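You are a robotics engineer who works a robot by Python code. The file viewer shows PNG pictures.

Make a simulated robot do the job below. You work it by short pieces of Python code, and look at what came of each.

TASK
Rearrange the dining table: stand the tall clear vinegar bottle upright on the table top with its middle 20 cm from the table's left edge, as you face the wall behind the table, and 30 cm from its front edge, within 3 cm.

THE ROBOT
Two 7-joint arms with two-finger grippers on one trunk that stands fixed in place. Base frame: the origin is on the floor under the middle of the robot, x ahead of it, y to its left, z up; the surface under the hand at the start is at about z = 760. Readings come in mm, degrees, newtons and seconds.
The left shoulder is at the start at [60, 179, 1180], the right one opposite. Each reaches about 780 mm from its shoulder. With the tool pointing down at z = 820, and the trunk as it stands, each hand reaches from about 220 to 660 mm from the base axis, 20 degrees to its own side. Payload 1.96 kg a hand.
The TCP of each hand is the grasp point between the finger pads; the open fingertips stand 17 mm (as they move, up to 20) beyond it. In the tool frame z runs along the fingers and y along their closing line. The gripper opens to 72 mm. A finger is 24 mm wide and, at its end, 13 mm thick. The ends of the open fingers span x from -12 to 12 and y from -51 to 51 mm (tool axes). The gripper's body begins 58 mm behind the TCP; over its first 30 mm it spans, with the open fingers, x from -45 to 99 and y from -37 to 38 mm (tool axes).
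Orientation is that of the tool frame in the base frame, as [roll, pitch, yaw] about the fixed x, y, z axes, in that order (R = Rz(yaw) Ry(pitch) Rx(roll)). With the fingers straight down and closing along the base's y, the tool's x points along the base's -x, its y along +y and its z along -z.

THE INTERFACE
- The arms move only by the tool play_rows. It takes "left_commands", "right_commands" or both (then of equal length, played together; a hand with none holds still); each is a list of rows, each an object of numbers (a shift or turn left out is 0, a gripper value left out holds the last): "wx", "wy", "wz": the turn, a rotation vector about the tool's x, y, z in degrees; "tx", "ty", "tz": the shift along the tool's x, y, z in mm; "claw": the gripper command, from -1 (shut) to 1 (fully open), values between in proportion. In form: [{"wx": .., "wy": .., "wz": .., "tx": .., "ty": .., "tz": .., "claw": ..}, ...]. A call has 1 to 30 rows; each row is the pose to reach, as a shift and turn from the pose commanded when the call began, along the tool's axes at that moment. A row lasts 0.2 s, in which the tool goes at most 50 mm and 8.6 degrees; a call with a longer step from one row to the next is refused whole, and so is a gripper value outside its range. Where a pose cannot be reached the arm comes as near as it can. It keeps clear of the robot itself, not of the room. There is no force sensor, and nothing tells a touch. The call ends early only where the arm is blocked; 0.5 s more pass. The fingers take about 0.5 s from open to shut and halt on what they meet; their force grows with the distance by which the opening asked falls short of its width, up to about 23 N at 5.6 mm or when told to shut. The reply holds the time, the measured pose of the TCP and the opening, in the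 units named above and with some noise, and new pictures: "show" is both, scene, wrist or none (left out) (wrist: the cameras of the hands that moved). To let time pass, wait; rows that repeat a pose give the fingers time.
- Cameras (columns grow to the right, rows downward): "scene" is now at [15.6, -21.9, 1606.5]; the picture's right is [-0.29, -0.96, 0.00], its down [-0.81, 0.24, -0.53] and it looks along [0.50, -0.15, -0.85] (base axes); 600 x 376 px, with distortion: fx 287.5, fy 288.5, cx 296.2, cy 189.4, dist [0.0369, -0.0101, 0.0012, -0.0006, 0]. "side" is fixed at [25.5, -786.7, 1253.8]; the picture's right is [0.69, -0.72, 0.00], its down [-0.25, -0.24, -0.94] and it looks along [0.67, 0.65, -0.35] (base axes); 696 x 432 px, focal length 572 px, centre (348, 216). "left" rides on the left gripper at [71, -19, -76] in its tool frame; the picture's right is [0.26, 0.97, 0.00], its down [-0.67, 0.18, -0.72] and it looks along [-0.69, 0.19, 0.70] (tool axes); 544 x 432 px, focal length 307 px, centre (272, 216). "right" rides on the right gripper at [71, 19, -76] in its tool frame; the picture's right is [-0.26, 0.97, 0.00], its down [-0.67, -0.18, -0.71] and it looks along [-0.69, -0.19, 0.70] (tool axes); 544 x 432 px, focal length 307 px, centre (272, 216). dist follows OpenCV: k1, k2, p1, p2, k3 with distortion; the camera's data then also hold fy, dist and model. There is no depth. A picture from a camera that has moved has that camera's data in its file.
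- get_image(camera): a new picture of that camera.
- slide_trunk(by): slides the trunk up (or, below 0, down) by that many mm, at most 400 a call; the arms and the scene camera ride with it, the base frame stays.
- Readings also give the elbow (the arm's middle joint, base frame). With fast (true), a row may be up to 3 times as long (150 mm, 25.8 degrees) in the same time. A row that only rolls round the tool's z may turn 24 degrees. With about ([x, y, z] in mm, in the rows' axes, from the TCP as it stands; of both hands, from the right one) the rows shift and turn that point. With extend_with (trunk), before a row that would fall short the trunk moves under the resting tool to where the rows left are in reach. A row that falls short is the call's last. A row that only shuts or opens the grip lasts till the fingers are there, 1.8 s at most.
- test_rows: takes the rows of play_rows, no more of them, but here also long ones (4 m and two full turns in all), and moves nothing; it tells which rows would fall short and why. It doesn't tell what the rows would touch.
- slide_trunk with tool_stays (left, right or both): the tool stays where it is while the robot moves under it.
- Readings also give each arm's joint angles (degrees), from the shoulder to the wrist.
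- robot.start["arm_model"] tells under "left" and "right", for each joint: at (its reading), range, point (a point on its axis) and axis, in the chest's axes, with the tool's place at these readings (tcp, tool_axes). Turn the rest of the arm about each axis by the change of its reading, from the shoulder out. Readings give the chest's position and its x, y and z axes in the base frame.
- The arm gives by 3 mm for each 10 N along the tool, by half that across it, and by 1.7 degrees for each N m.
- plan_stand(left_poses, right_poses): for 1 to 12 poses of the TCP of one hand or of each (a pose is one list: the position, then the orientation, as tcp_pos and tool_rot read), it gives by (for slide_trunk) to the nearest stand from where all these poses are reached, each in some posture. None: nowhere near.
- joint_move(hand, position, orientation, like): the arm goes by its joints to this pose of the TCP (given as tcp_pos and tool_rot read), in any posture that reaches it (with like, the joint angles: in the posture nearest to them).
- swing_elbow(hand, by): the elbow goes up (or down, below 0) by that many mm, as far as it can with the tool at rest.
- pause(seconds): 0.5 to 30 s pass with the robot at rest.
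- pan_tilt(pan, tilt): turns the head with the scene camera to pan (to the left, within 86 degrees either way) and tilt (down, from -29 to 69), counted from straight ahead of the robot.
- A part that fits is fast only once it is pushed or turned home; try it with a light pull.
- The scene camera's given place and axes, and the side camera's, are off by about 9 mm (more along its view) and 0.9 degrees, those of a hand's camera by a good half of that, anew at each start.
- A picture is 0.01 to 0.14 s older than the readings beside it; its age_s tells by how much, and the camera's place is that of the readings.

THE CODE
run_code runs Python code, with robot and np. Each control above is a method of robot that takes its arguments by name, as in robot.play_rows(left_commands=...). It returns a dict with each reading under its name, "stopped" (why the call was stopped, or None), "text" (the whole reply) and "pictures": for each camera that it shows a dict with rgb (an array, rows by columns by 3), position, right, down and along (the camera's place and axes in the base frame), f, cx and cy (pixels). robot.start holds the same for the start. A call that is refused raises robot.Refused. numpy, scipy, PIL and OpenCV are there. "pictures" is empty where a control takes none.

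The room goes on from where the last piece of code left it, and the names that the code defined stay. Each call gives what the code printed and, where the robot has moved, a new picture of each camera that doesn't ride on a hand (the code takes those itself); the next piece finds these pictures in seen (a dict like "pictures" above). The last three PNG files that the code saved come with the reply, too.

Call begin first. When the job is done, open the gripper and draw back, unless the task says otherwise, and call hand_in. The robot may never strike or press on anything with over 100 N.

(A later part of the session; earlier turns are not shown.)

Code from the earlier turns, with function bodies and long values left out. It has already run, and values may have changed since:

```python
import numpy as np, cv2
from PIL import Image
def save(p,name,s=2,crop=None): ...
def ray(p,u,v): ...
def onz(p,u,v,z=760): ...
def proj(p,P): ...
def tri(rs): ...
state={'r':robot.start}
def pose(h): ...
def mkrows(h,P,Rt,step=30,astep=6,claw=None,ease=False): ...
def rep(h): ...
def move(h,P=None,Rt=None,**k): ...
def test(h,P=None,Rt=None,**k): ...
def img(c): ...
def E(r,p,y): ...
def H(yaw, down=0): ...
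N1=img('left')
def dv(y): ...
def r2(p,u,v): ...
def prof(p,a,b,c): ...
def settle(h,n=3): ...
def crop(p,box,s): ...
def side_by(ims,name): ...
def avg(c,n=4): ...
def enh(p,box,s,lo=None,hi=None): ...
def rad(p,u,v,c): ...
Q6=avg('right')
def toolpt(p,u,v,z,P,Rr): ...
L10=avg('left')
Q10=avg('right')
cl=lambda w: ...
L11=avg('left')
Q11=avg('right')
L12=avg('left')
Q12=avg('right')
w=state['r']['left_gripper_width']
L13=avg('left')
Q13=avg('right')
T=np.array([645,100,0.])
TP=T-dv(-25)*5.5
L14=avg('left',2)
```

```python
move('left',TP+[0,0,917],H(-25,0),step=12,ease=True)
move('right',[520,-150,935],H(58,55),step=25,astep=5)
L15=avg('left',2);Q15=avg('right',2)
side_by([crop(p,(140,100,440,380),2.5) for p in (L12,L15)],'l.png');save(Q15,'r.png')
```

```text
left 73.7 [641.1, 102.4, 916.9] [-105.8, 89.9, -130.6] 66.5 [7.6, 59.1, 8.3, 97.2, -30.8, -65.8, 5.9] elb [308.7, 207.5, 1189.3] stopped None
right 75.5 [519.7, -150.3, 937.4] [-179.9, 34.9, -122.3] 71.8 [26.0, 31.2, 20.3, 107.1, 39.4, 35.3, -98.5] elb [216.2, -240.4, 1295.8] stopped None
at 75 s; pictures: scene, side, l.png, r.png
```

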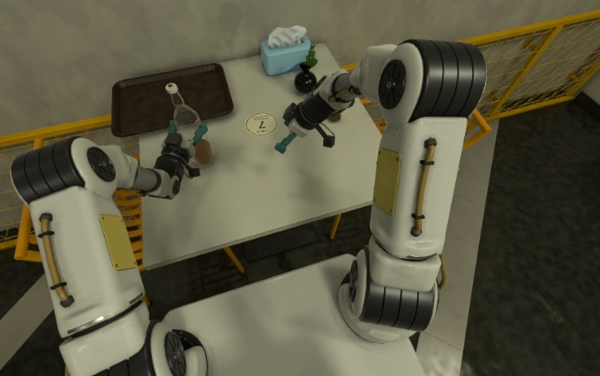

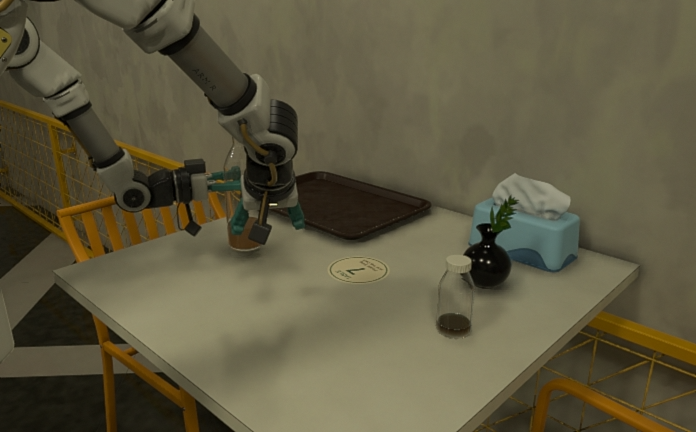

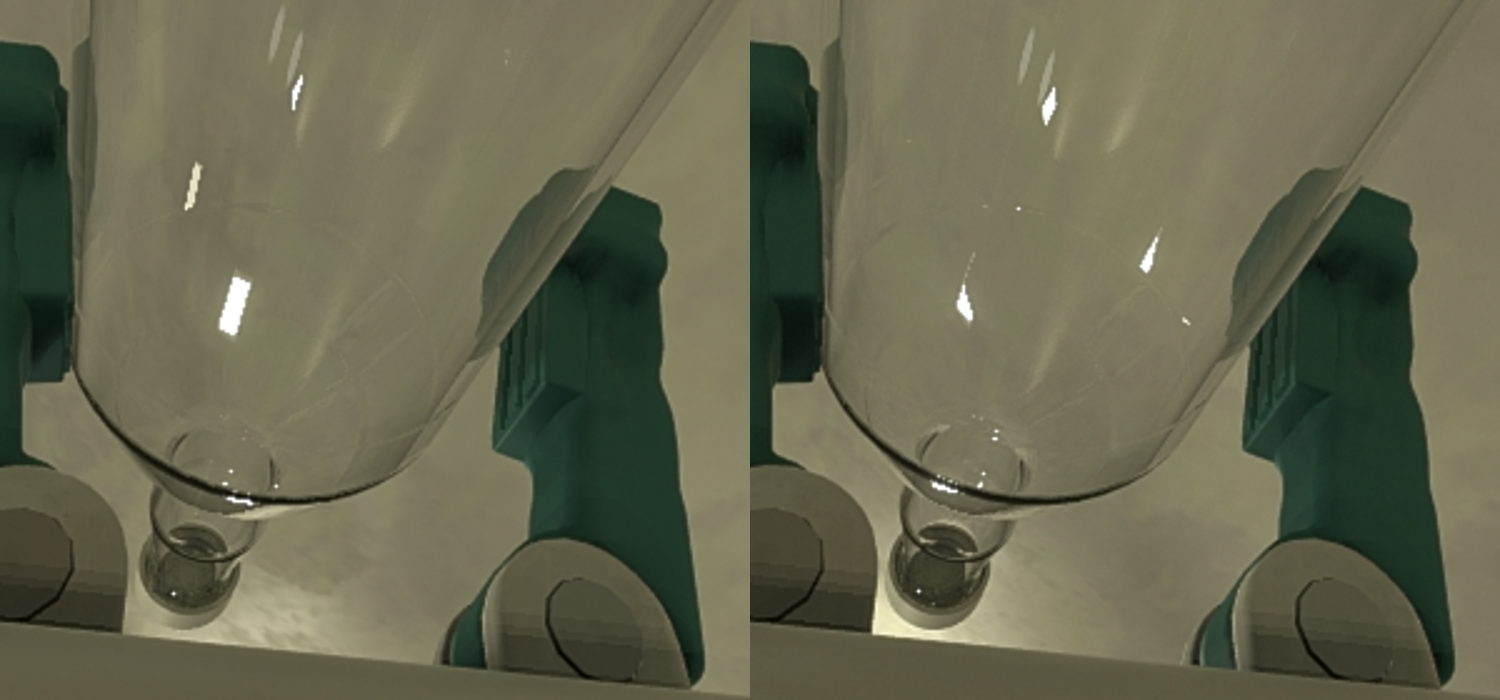

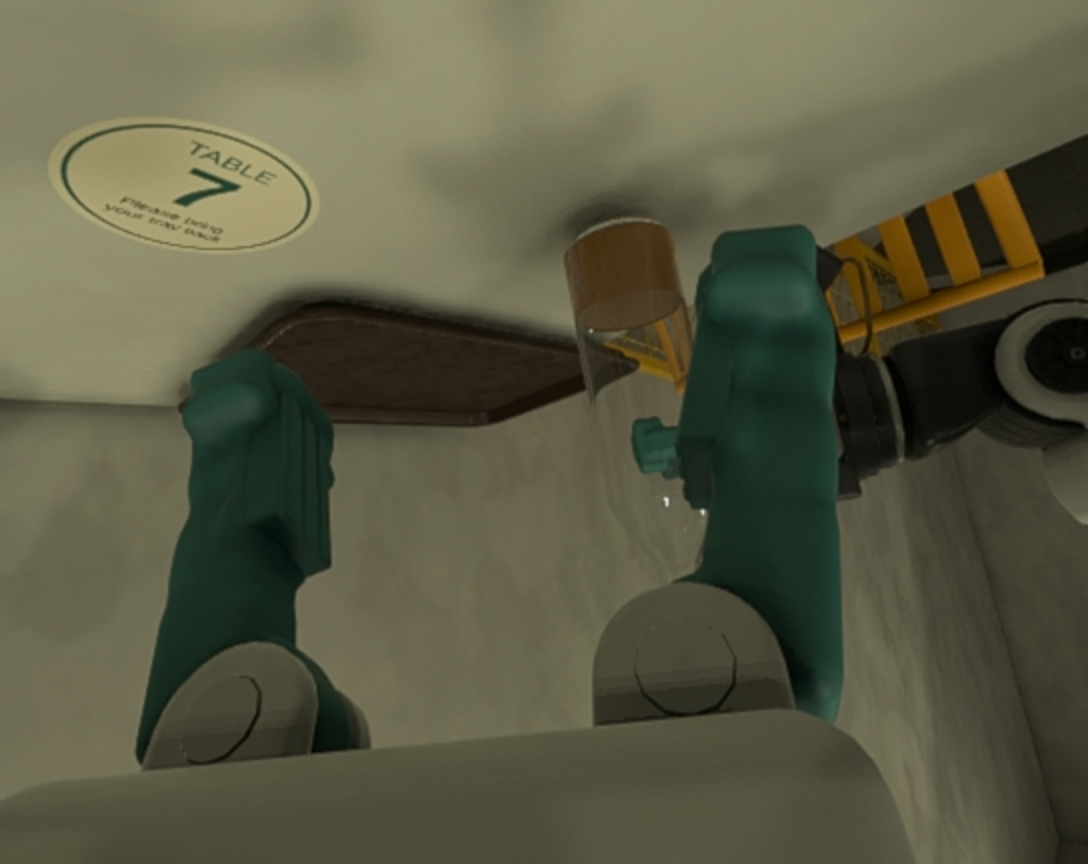

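```python
ims=[]
state['r']=robot.play_rows(left_commands=[{'tx':t} for t in (2,5,8,11,13)]);rep('left');ims.append(avg('right',2))
for k in range(3):
    state['r']=robot.play_rows(left_commands=[{'tx':t} for t in (1,2,3)]);rep('left');ims.append(avg('right',2))
    if state['r']['left_tcp_pos'][2]<898.5: break
side_by([crop(p,(270,95,350,190),4) for p in [Q15]+ims],'r.png')
```

```text
left 76.8 [640.1, 103.5, 905.3] [-102.0, 89.8, -126.8] 66.5 [7.5, 61.3, 8.1, 96.0, -30.9, -66.7, 5.4] elb [312.3, 206.9, 1180.6] stopped None
left 77.6 [640.9, 103.0, 901.3] [-100.5, 89.8, -125.3] 66.5 [7.4, 61.8, 8.1, 95.6, -30.9, -66.8, 5.3] elb [312.6, 207.2, 1177.0] stopped None
left 78.4 [641.0, 103.4, 899.1] [-77.4, 89.9, -102.2] 66.5 [7.4, 62.4, 8.1, 95.2, -31.0, -67.1, 5.3] elb [312.6, 207.1, 1177.2] stopped None
left 79.0 [640.8, 103.0, 899.0] [-11.2, 89.7, -36.0] 66.5 [7.4, 62.8, 8.0, 94.8, -30.9, -67.2, 5.2] elb [313.5, 207.1, 1173.2] stopped None
at 79 s; pictures: scene, side, r.png
```

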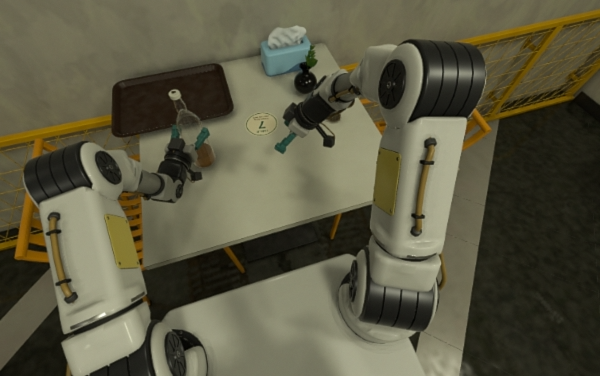

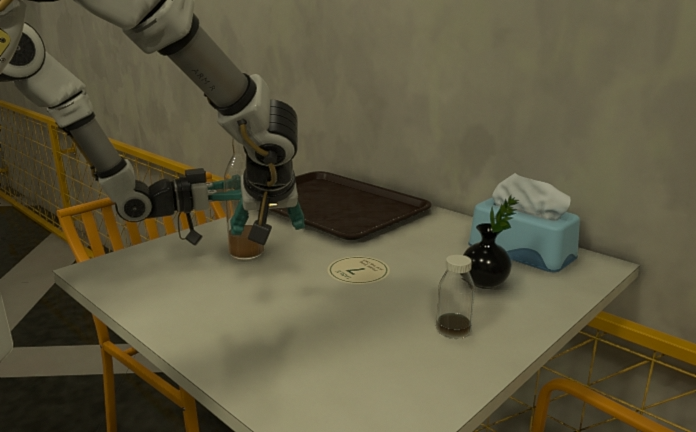

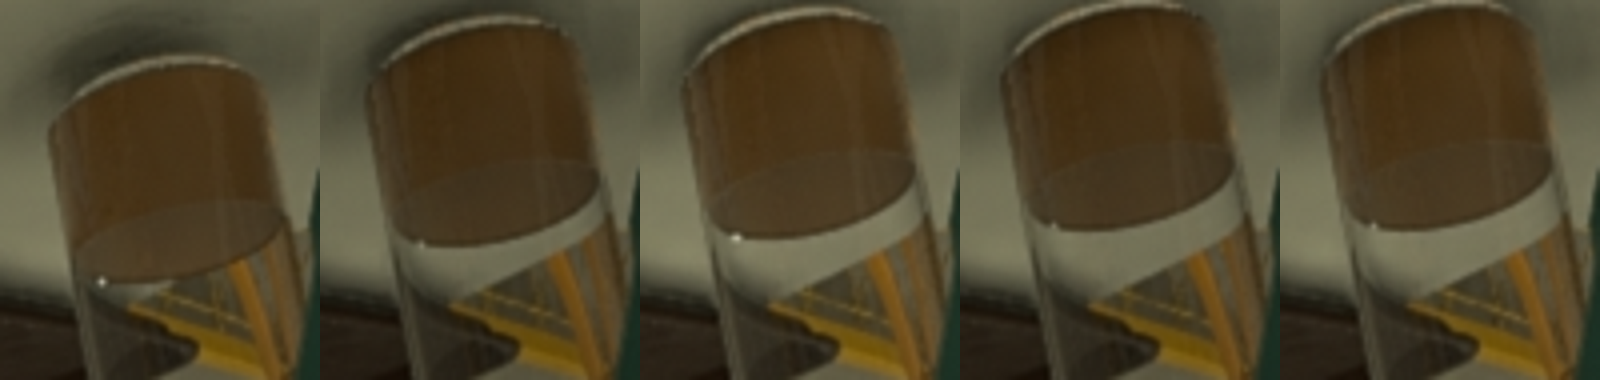

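```python
state['r']=robot.play_rows(left_commands=[{'claw':1}]*2);rep('left')
state['r']=robot.pause(seconds=0.7);rep('left')
L16=avg('left',2);Q16=avg('right',2)
side_by([crop(p,(140,100,440,380),2.5) for p in (L10,L16)],'l.png')
side_by([crop(p,(260,80,360,300),4) for p in [ims[-1],Q16]],'r.png')
```

```text
left 80.0 [640.6, 103.3, 895.8] [-11.3, 89.8, -36.1] 72.2 [7.3, 63.4, 8.0, 94.6, -30.9, -67.5, 5.0] elb [313.2, 204.9, 1169.0] stopped None
left 80.7 [640.8, 103.3, 895.6] [-14.6, 89.8, -39.3] 72.2 [7.3, 63.4, 8.0, 94.5, -30.9, -67.5, 5.0] elb [313.2, 204.9, 1169.0] stopped None
at 81 s; pictures: scene, side, l.png, r.png
```

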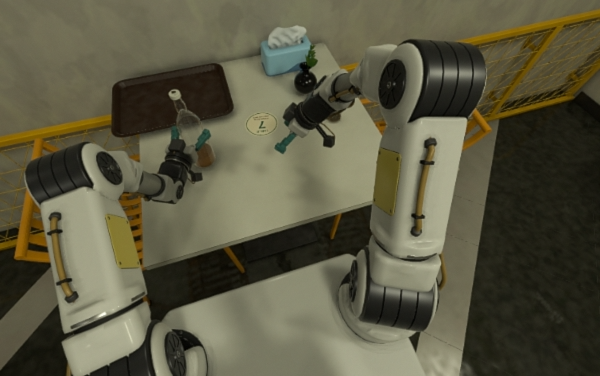

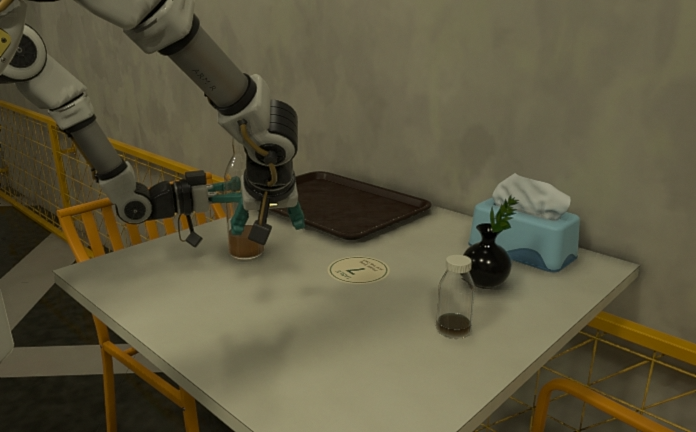

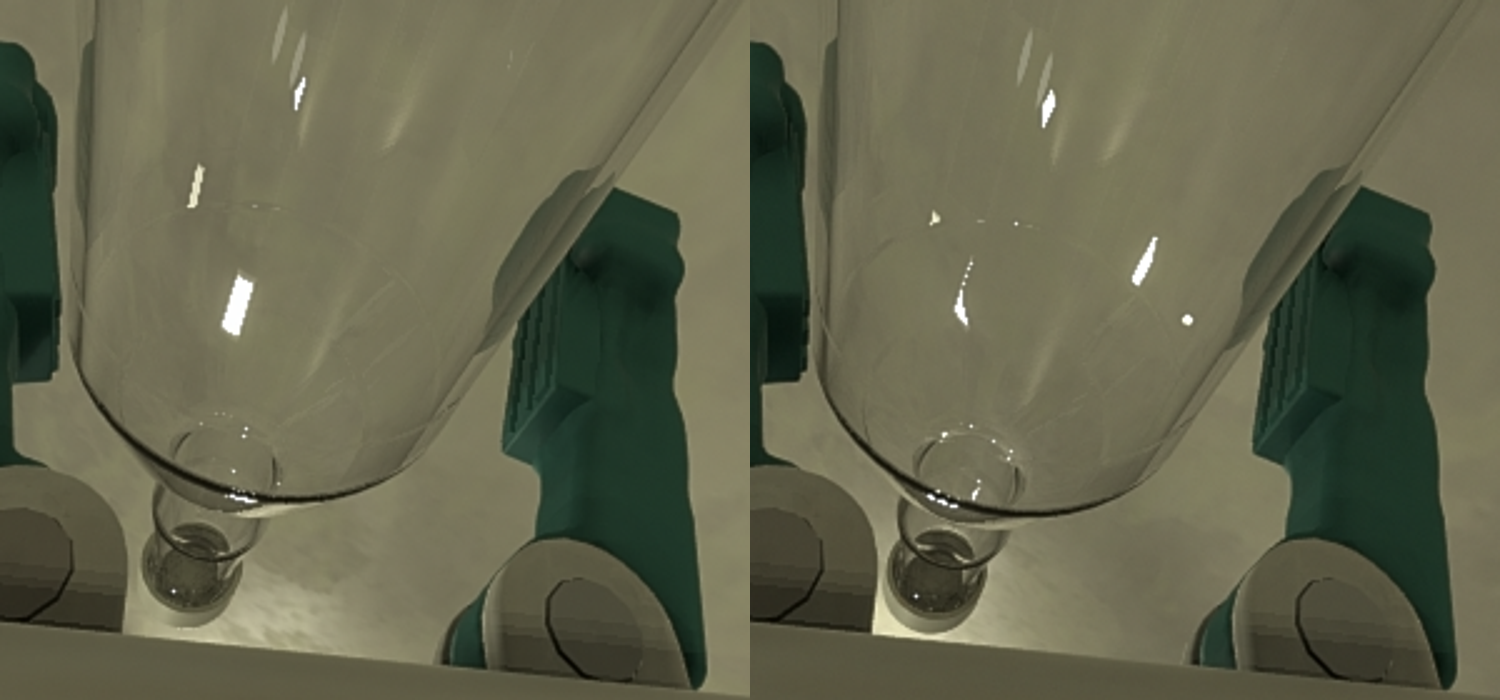

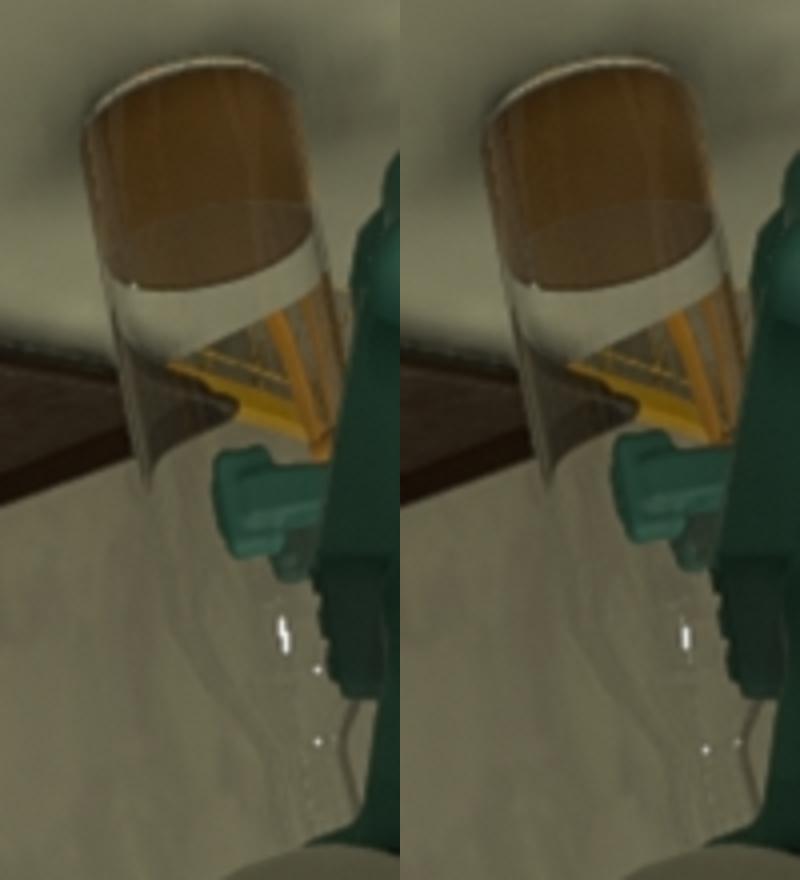

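```python
state['r']=robot.play_rows(left_commands=[{'tz':-t} for t in (3,8,15,24,35,50,70,90,110,125)]);rep('left')
move('right',[450,-260,1000],H(45,60),step=25,astep=5)
state['r']=robot.slide_trunk(by=100);rep('left');rep('right')
move('left',T+[0,0,1020]-dv(-25)*160,H(-25,45),astep=5,step=20)
F1=avg('left',2);save(F1,'f1.png')
F2=avg('right',2);save(F2,'f2.png')
```

```text
left 83.3 [527.0, 155.1, 894.7] [-22.6, 89.8, -47.4] 72.2 [14.2, 55.4, 3.3, 120.4, -37.2, -85.3, 0.4] elb [294.9, 234.0, 1205.7] stopped None
right 84.9 [450.3, -260.5, 997.7] [-180.0, 30.2, -135.0] 71.8 [36.7, 12.6, 12.9, 117.4, 36.9, 45.2, -94.8] elb [135.9, -228.1, 1336.0] stopped None
left 86.8 [526.8, 155.8, 994.1] [-20.4, 89.7, -45.2] 72.2 [15.0, 55.7, 4.0, 120.2, -37.7, -84.9, 0.0] elb [296.9, 236.2, 1302.8] stopped None
right 86.8 [449.7, -260.0, 1099.7] [179.9, 30.0, -134.9] 71.8 [35.3, 12.6, 11.5, 117.5, 37.3, 45.3, -95.0] elb [141.6, -227.6, 1435.6] stopped None
left 89.3 [500.3, 165.0, 1020.0] [-179.9, 44.6, 155.0] 72.2 [12.3, 24.0, 4.6, 127.3, -65.3, -23.6, 37.2] elb [195.9, 202.3, 1411.2] stopped None
at 89 s; pictures: scene, side, f1.png, f2.png
```

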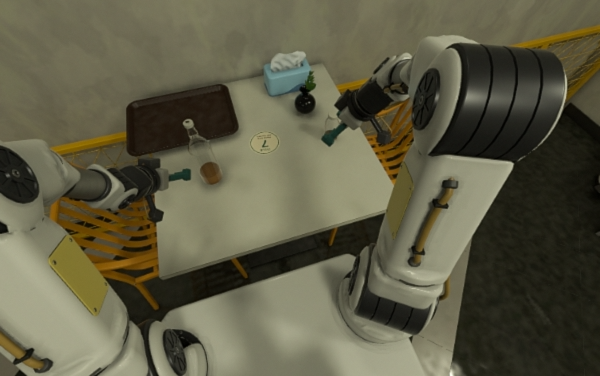

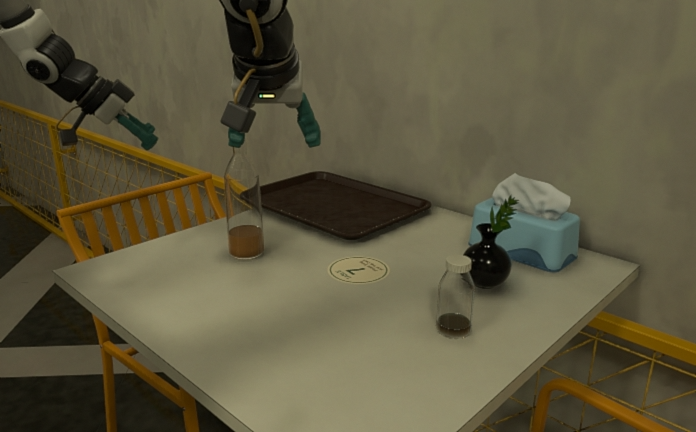

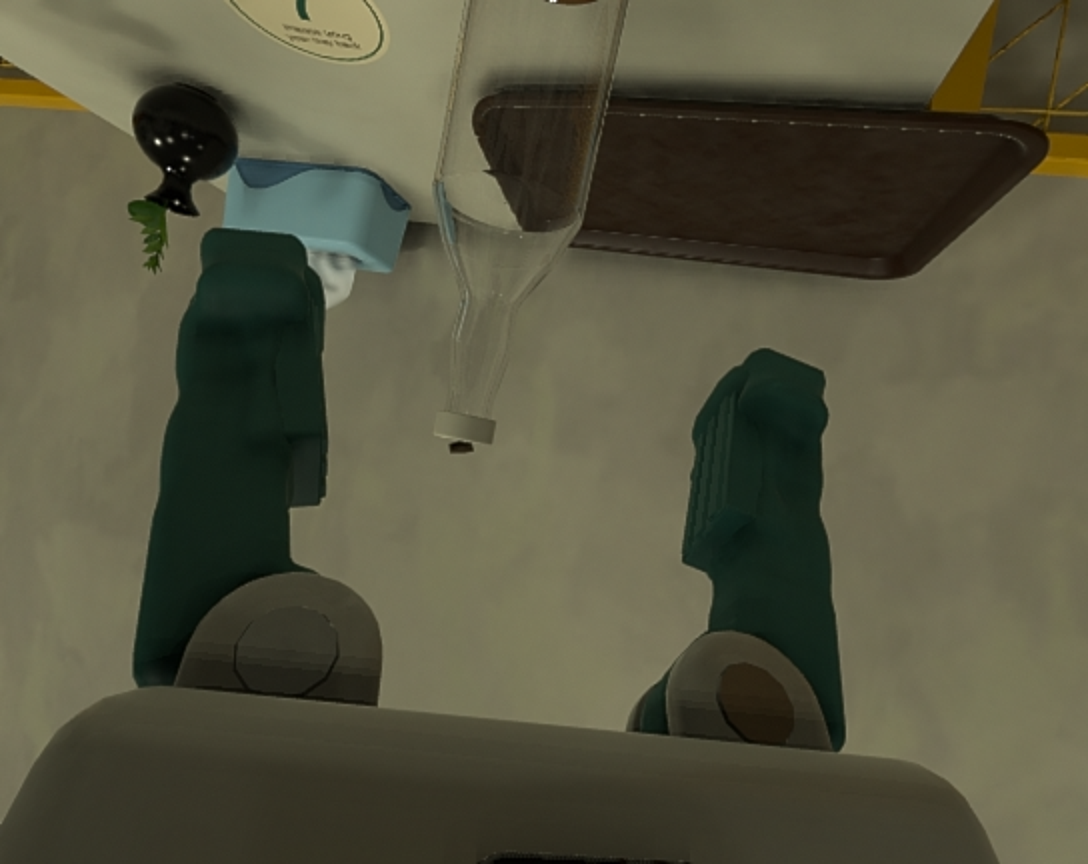

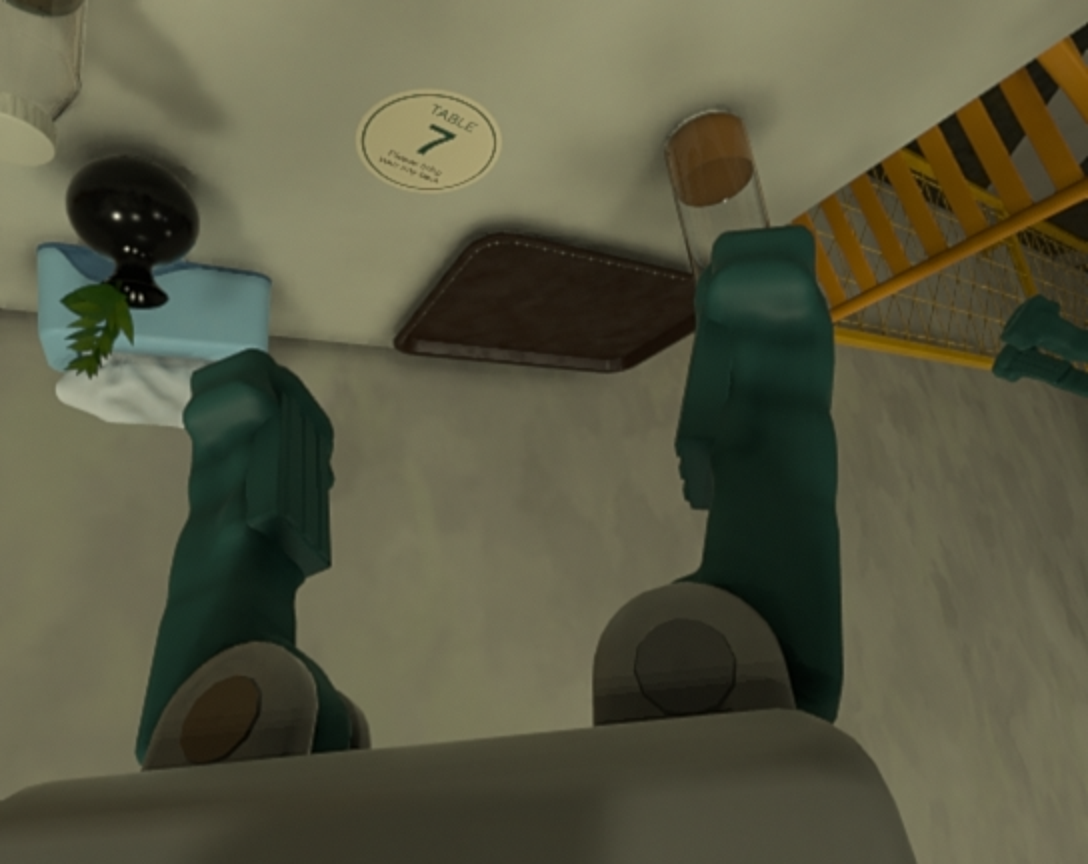

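```python
SF=avg('scene',3)
prof(F1,(434,425),(495,432),np.array([645,96,1025.]))
prof(F1,(433,183),(584,218),np.array([645,96,1025.]))
save(SF,'sf.png',6,(140,105,300,290))
side_by([crop(N1,(205,70,315,240),5),crop(F1,(200,70,310,240),5)],'cmp.png')
im=np.asarray(SF['rgb']).astype(np.uint8).copy()
im=cv2.resize(im,None,fx=6,fy=6,interpolation=cv2.INTER_CUBIC)
# scene camera's own table edges
a,b=onz(SF,399/2.5,694/2.5,758),onz(SF,385/2.5,470/2.5,758); f=onz(SF,898/2.5,544/2.5,758)
eL=(b-a)/np.linalg.norm(b-a); eF=(f-a)/np.linalg.norm(f-a); print(a,eL*100,eF*100)
tgt=a+300*eL+200*eF
for t in np.linspace(0,2*np.pi,40):
    u,v=(proj(SF,tgt+35*np.array([np.cos(t),np.sin(t),0]))+.5)*6; cv2.circle(im,(int(u),int(v)),1,(0,255,255),-1)
Image.fromarray(im[105*6:290*6,140*6:300*6]).save('sf.png')
```

```text
w 26.1 mid [ 644.6   94.9 1025.3]
w 66.1 mid [644.8  95.5 925.4]
[345.9 290.8 758. ] [100.    1.5  -0. ] [   1.7 -100.    -0. ]
at 89 s; pictures: cmp.png, sf.png
```

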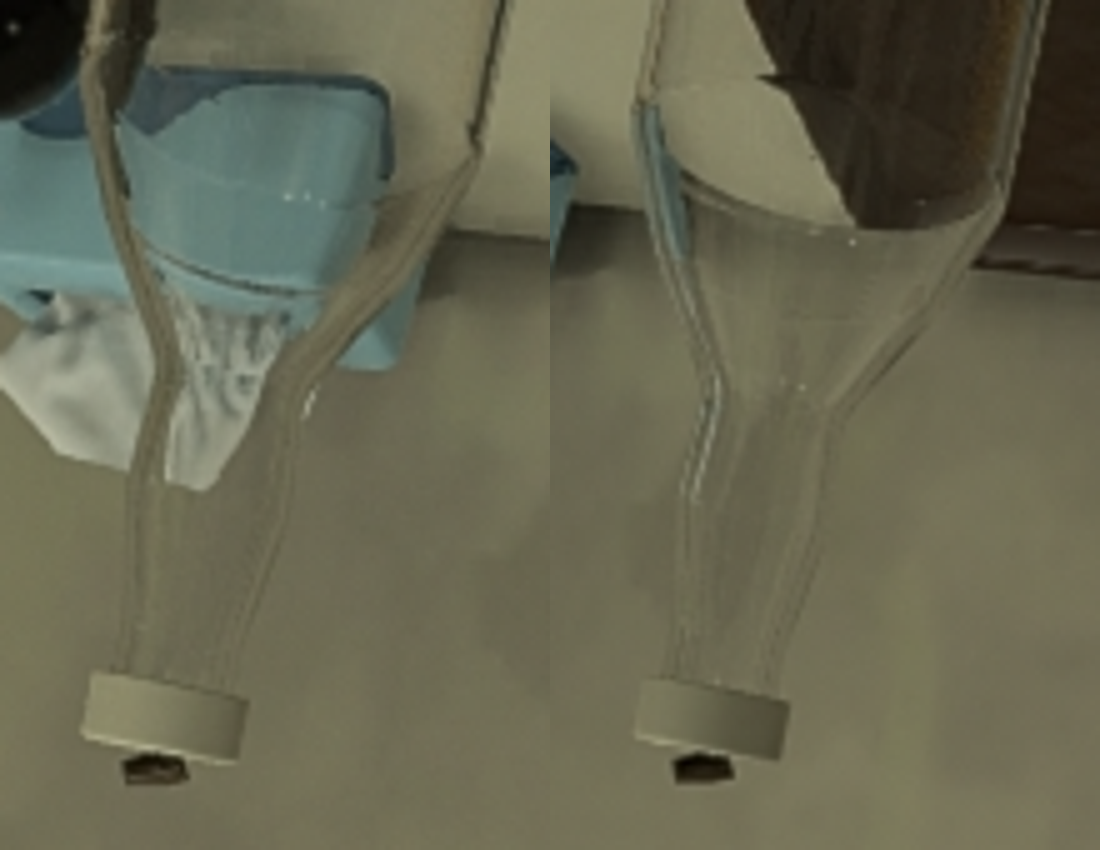

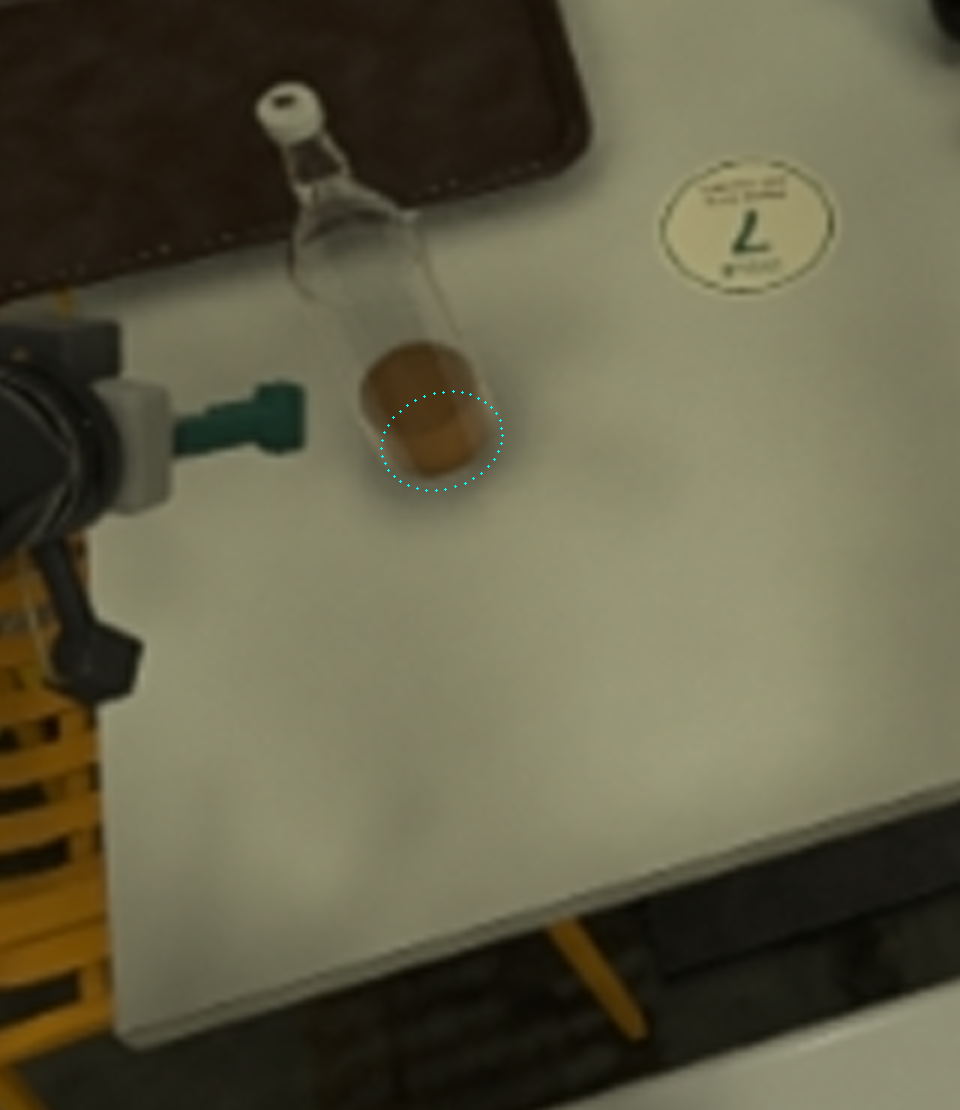

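Request:
hand_in()

```text
Handed in.
```

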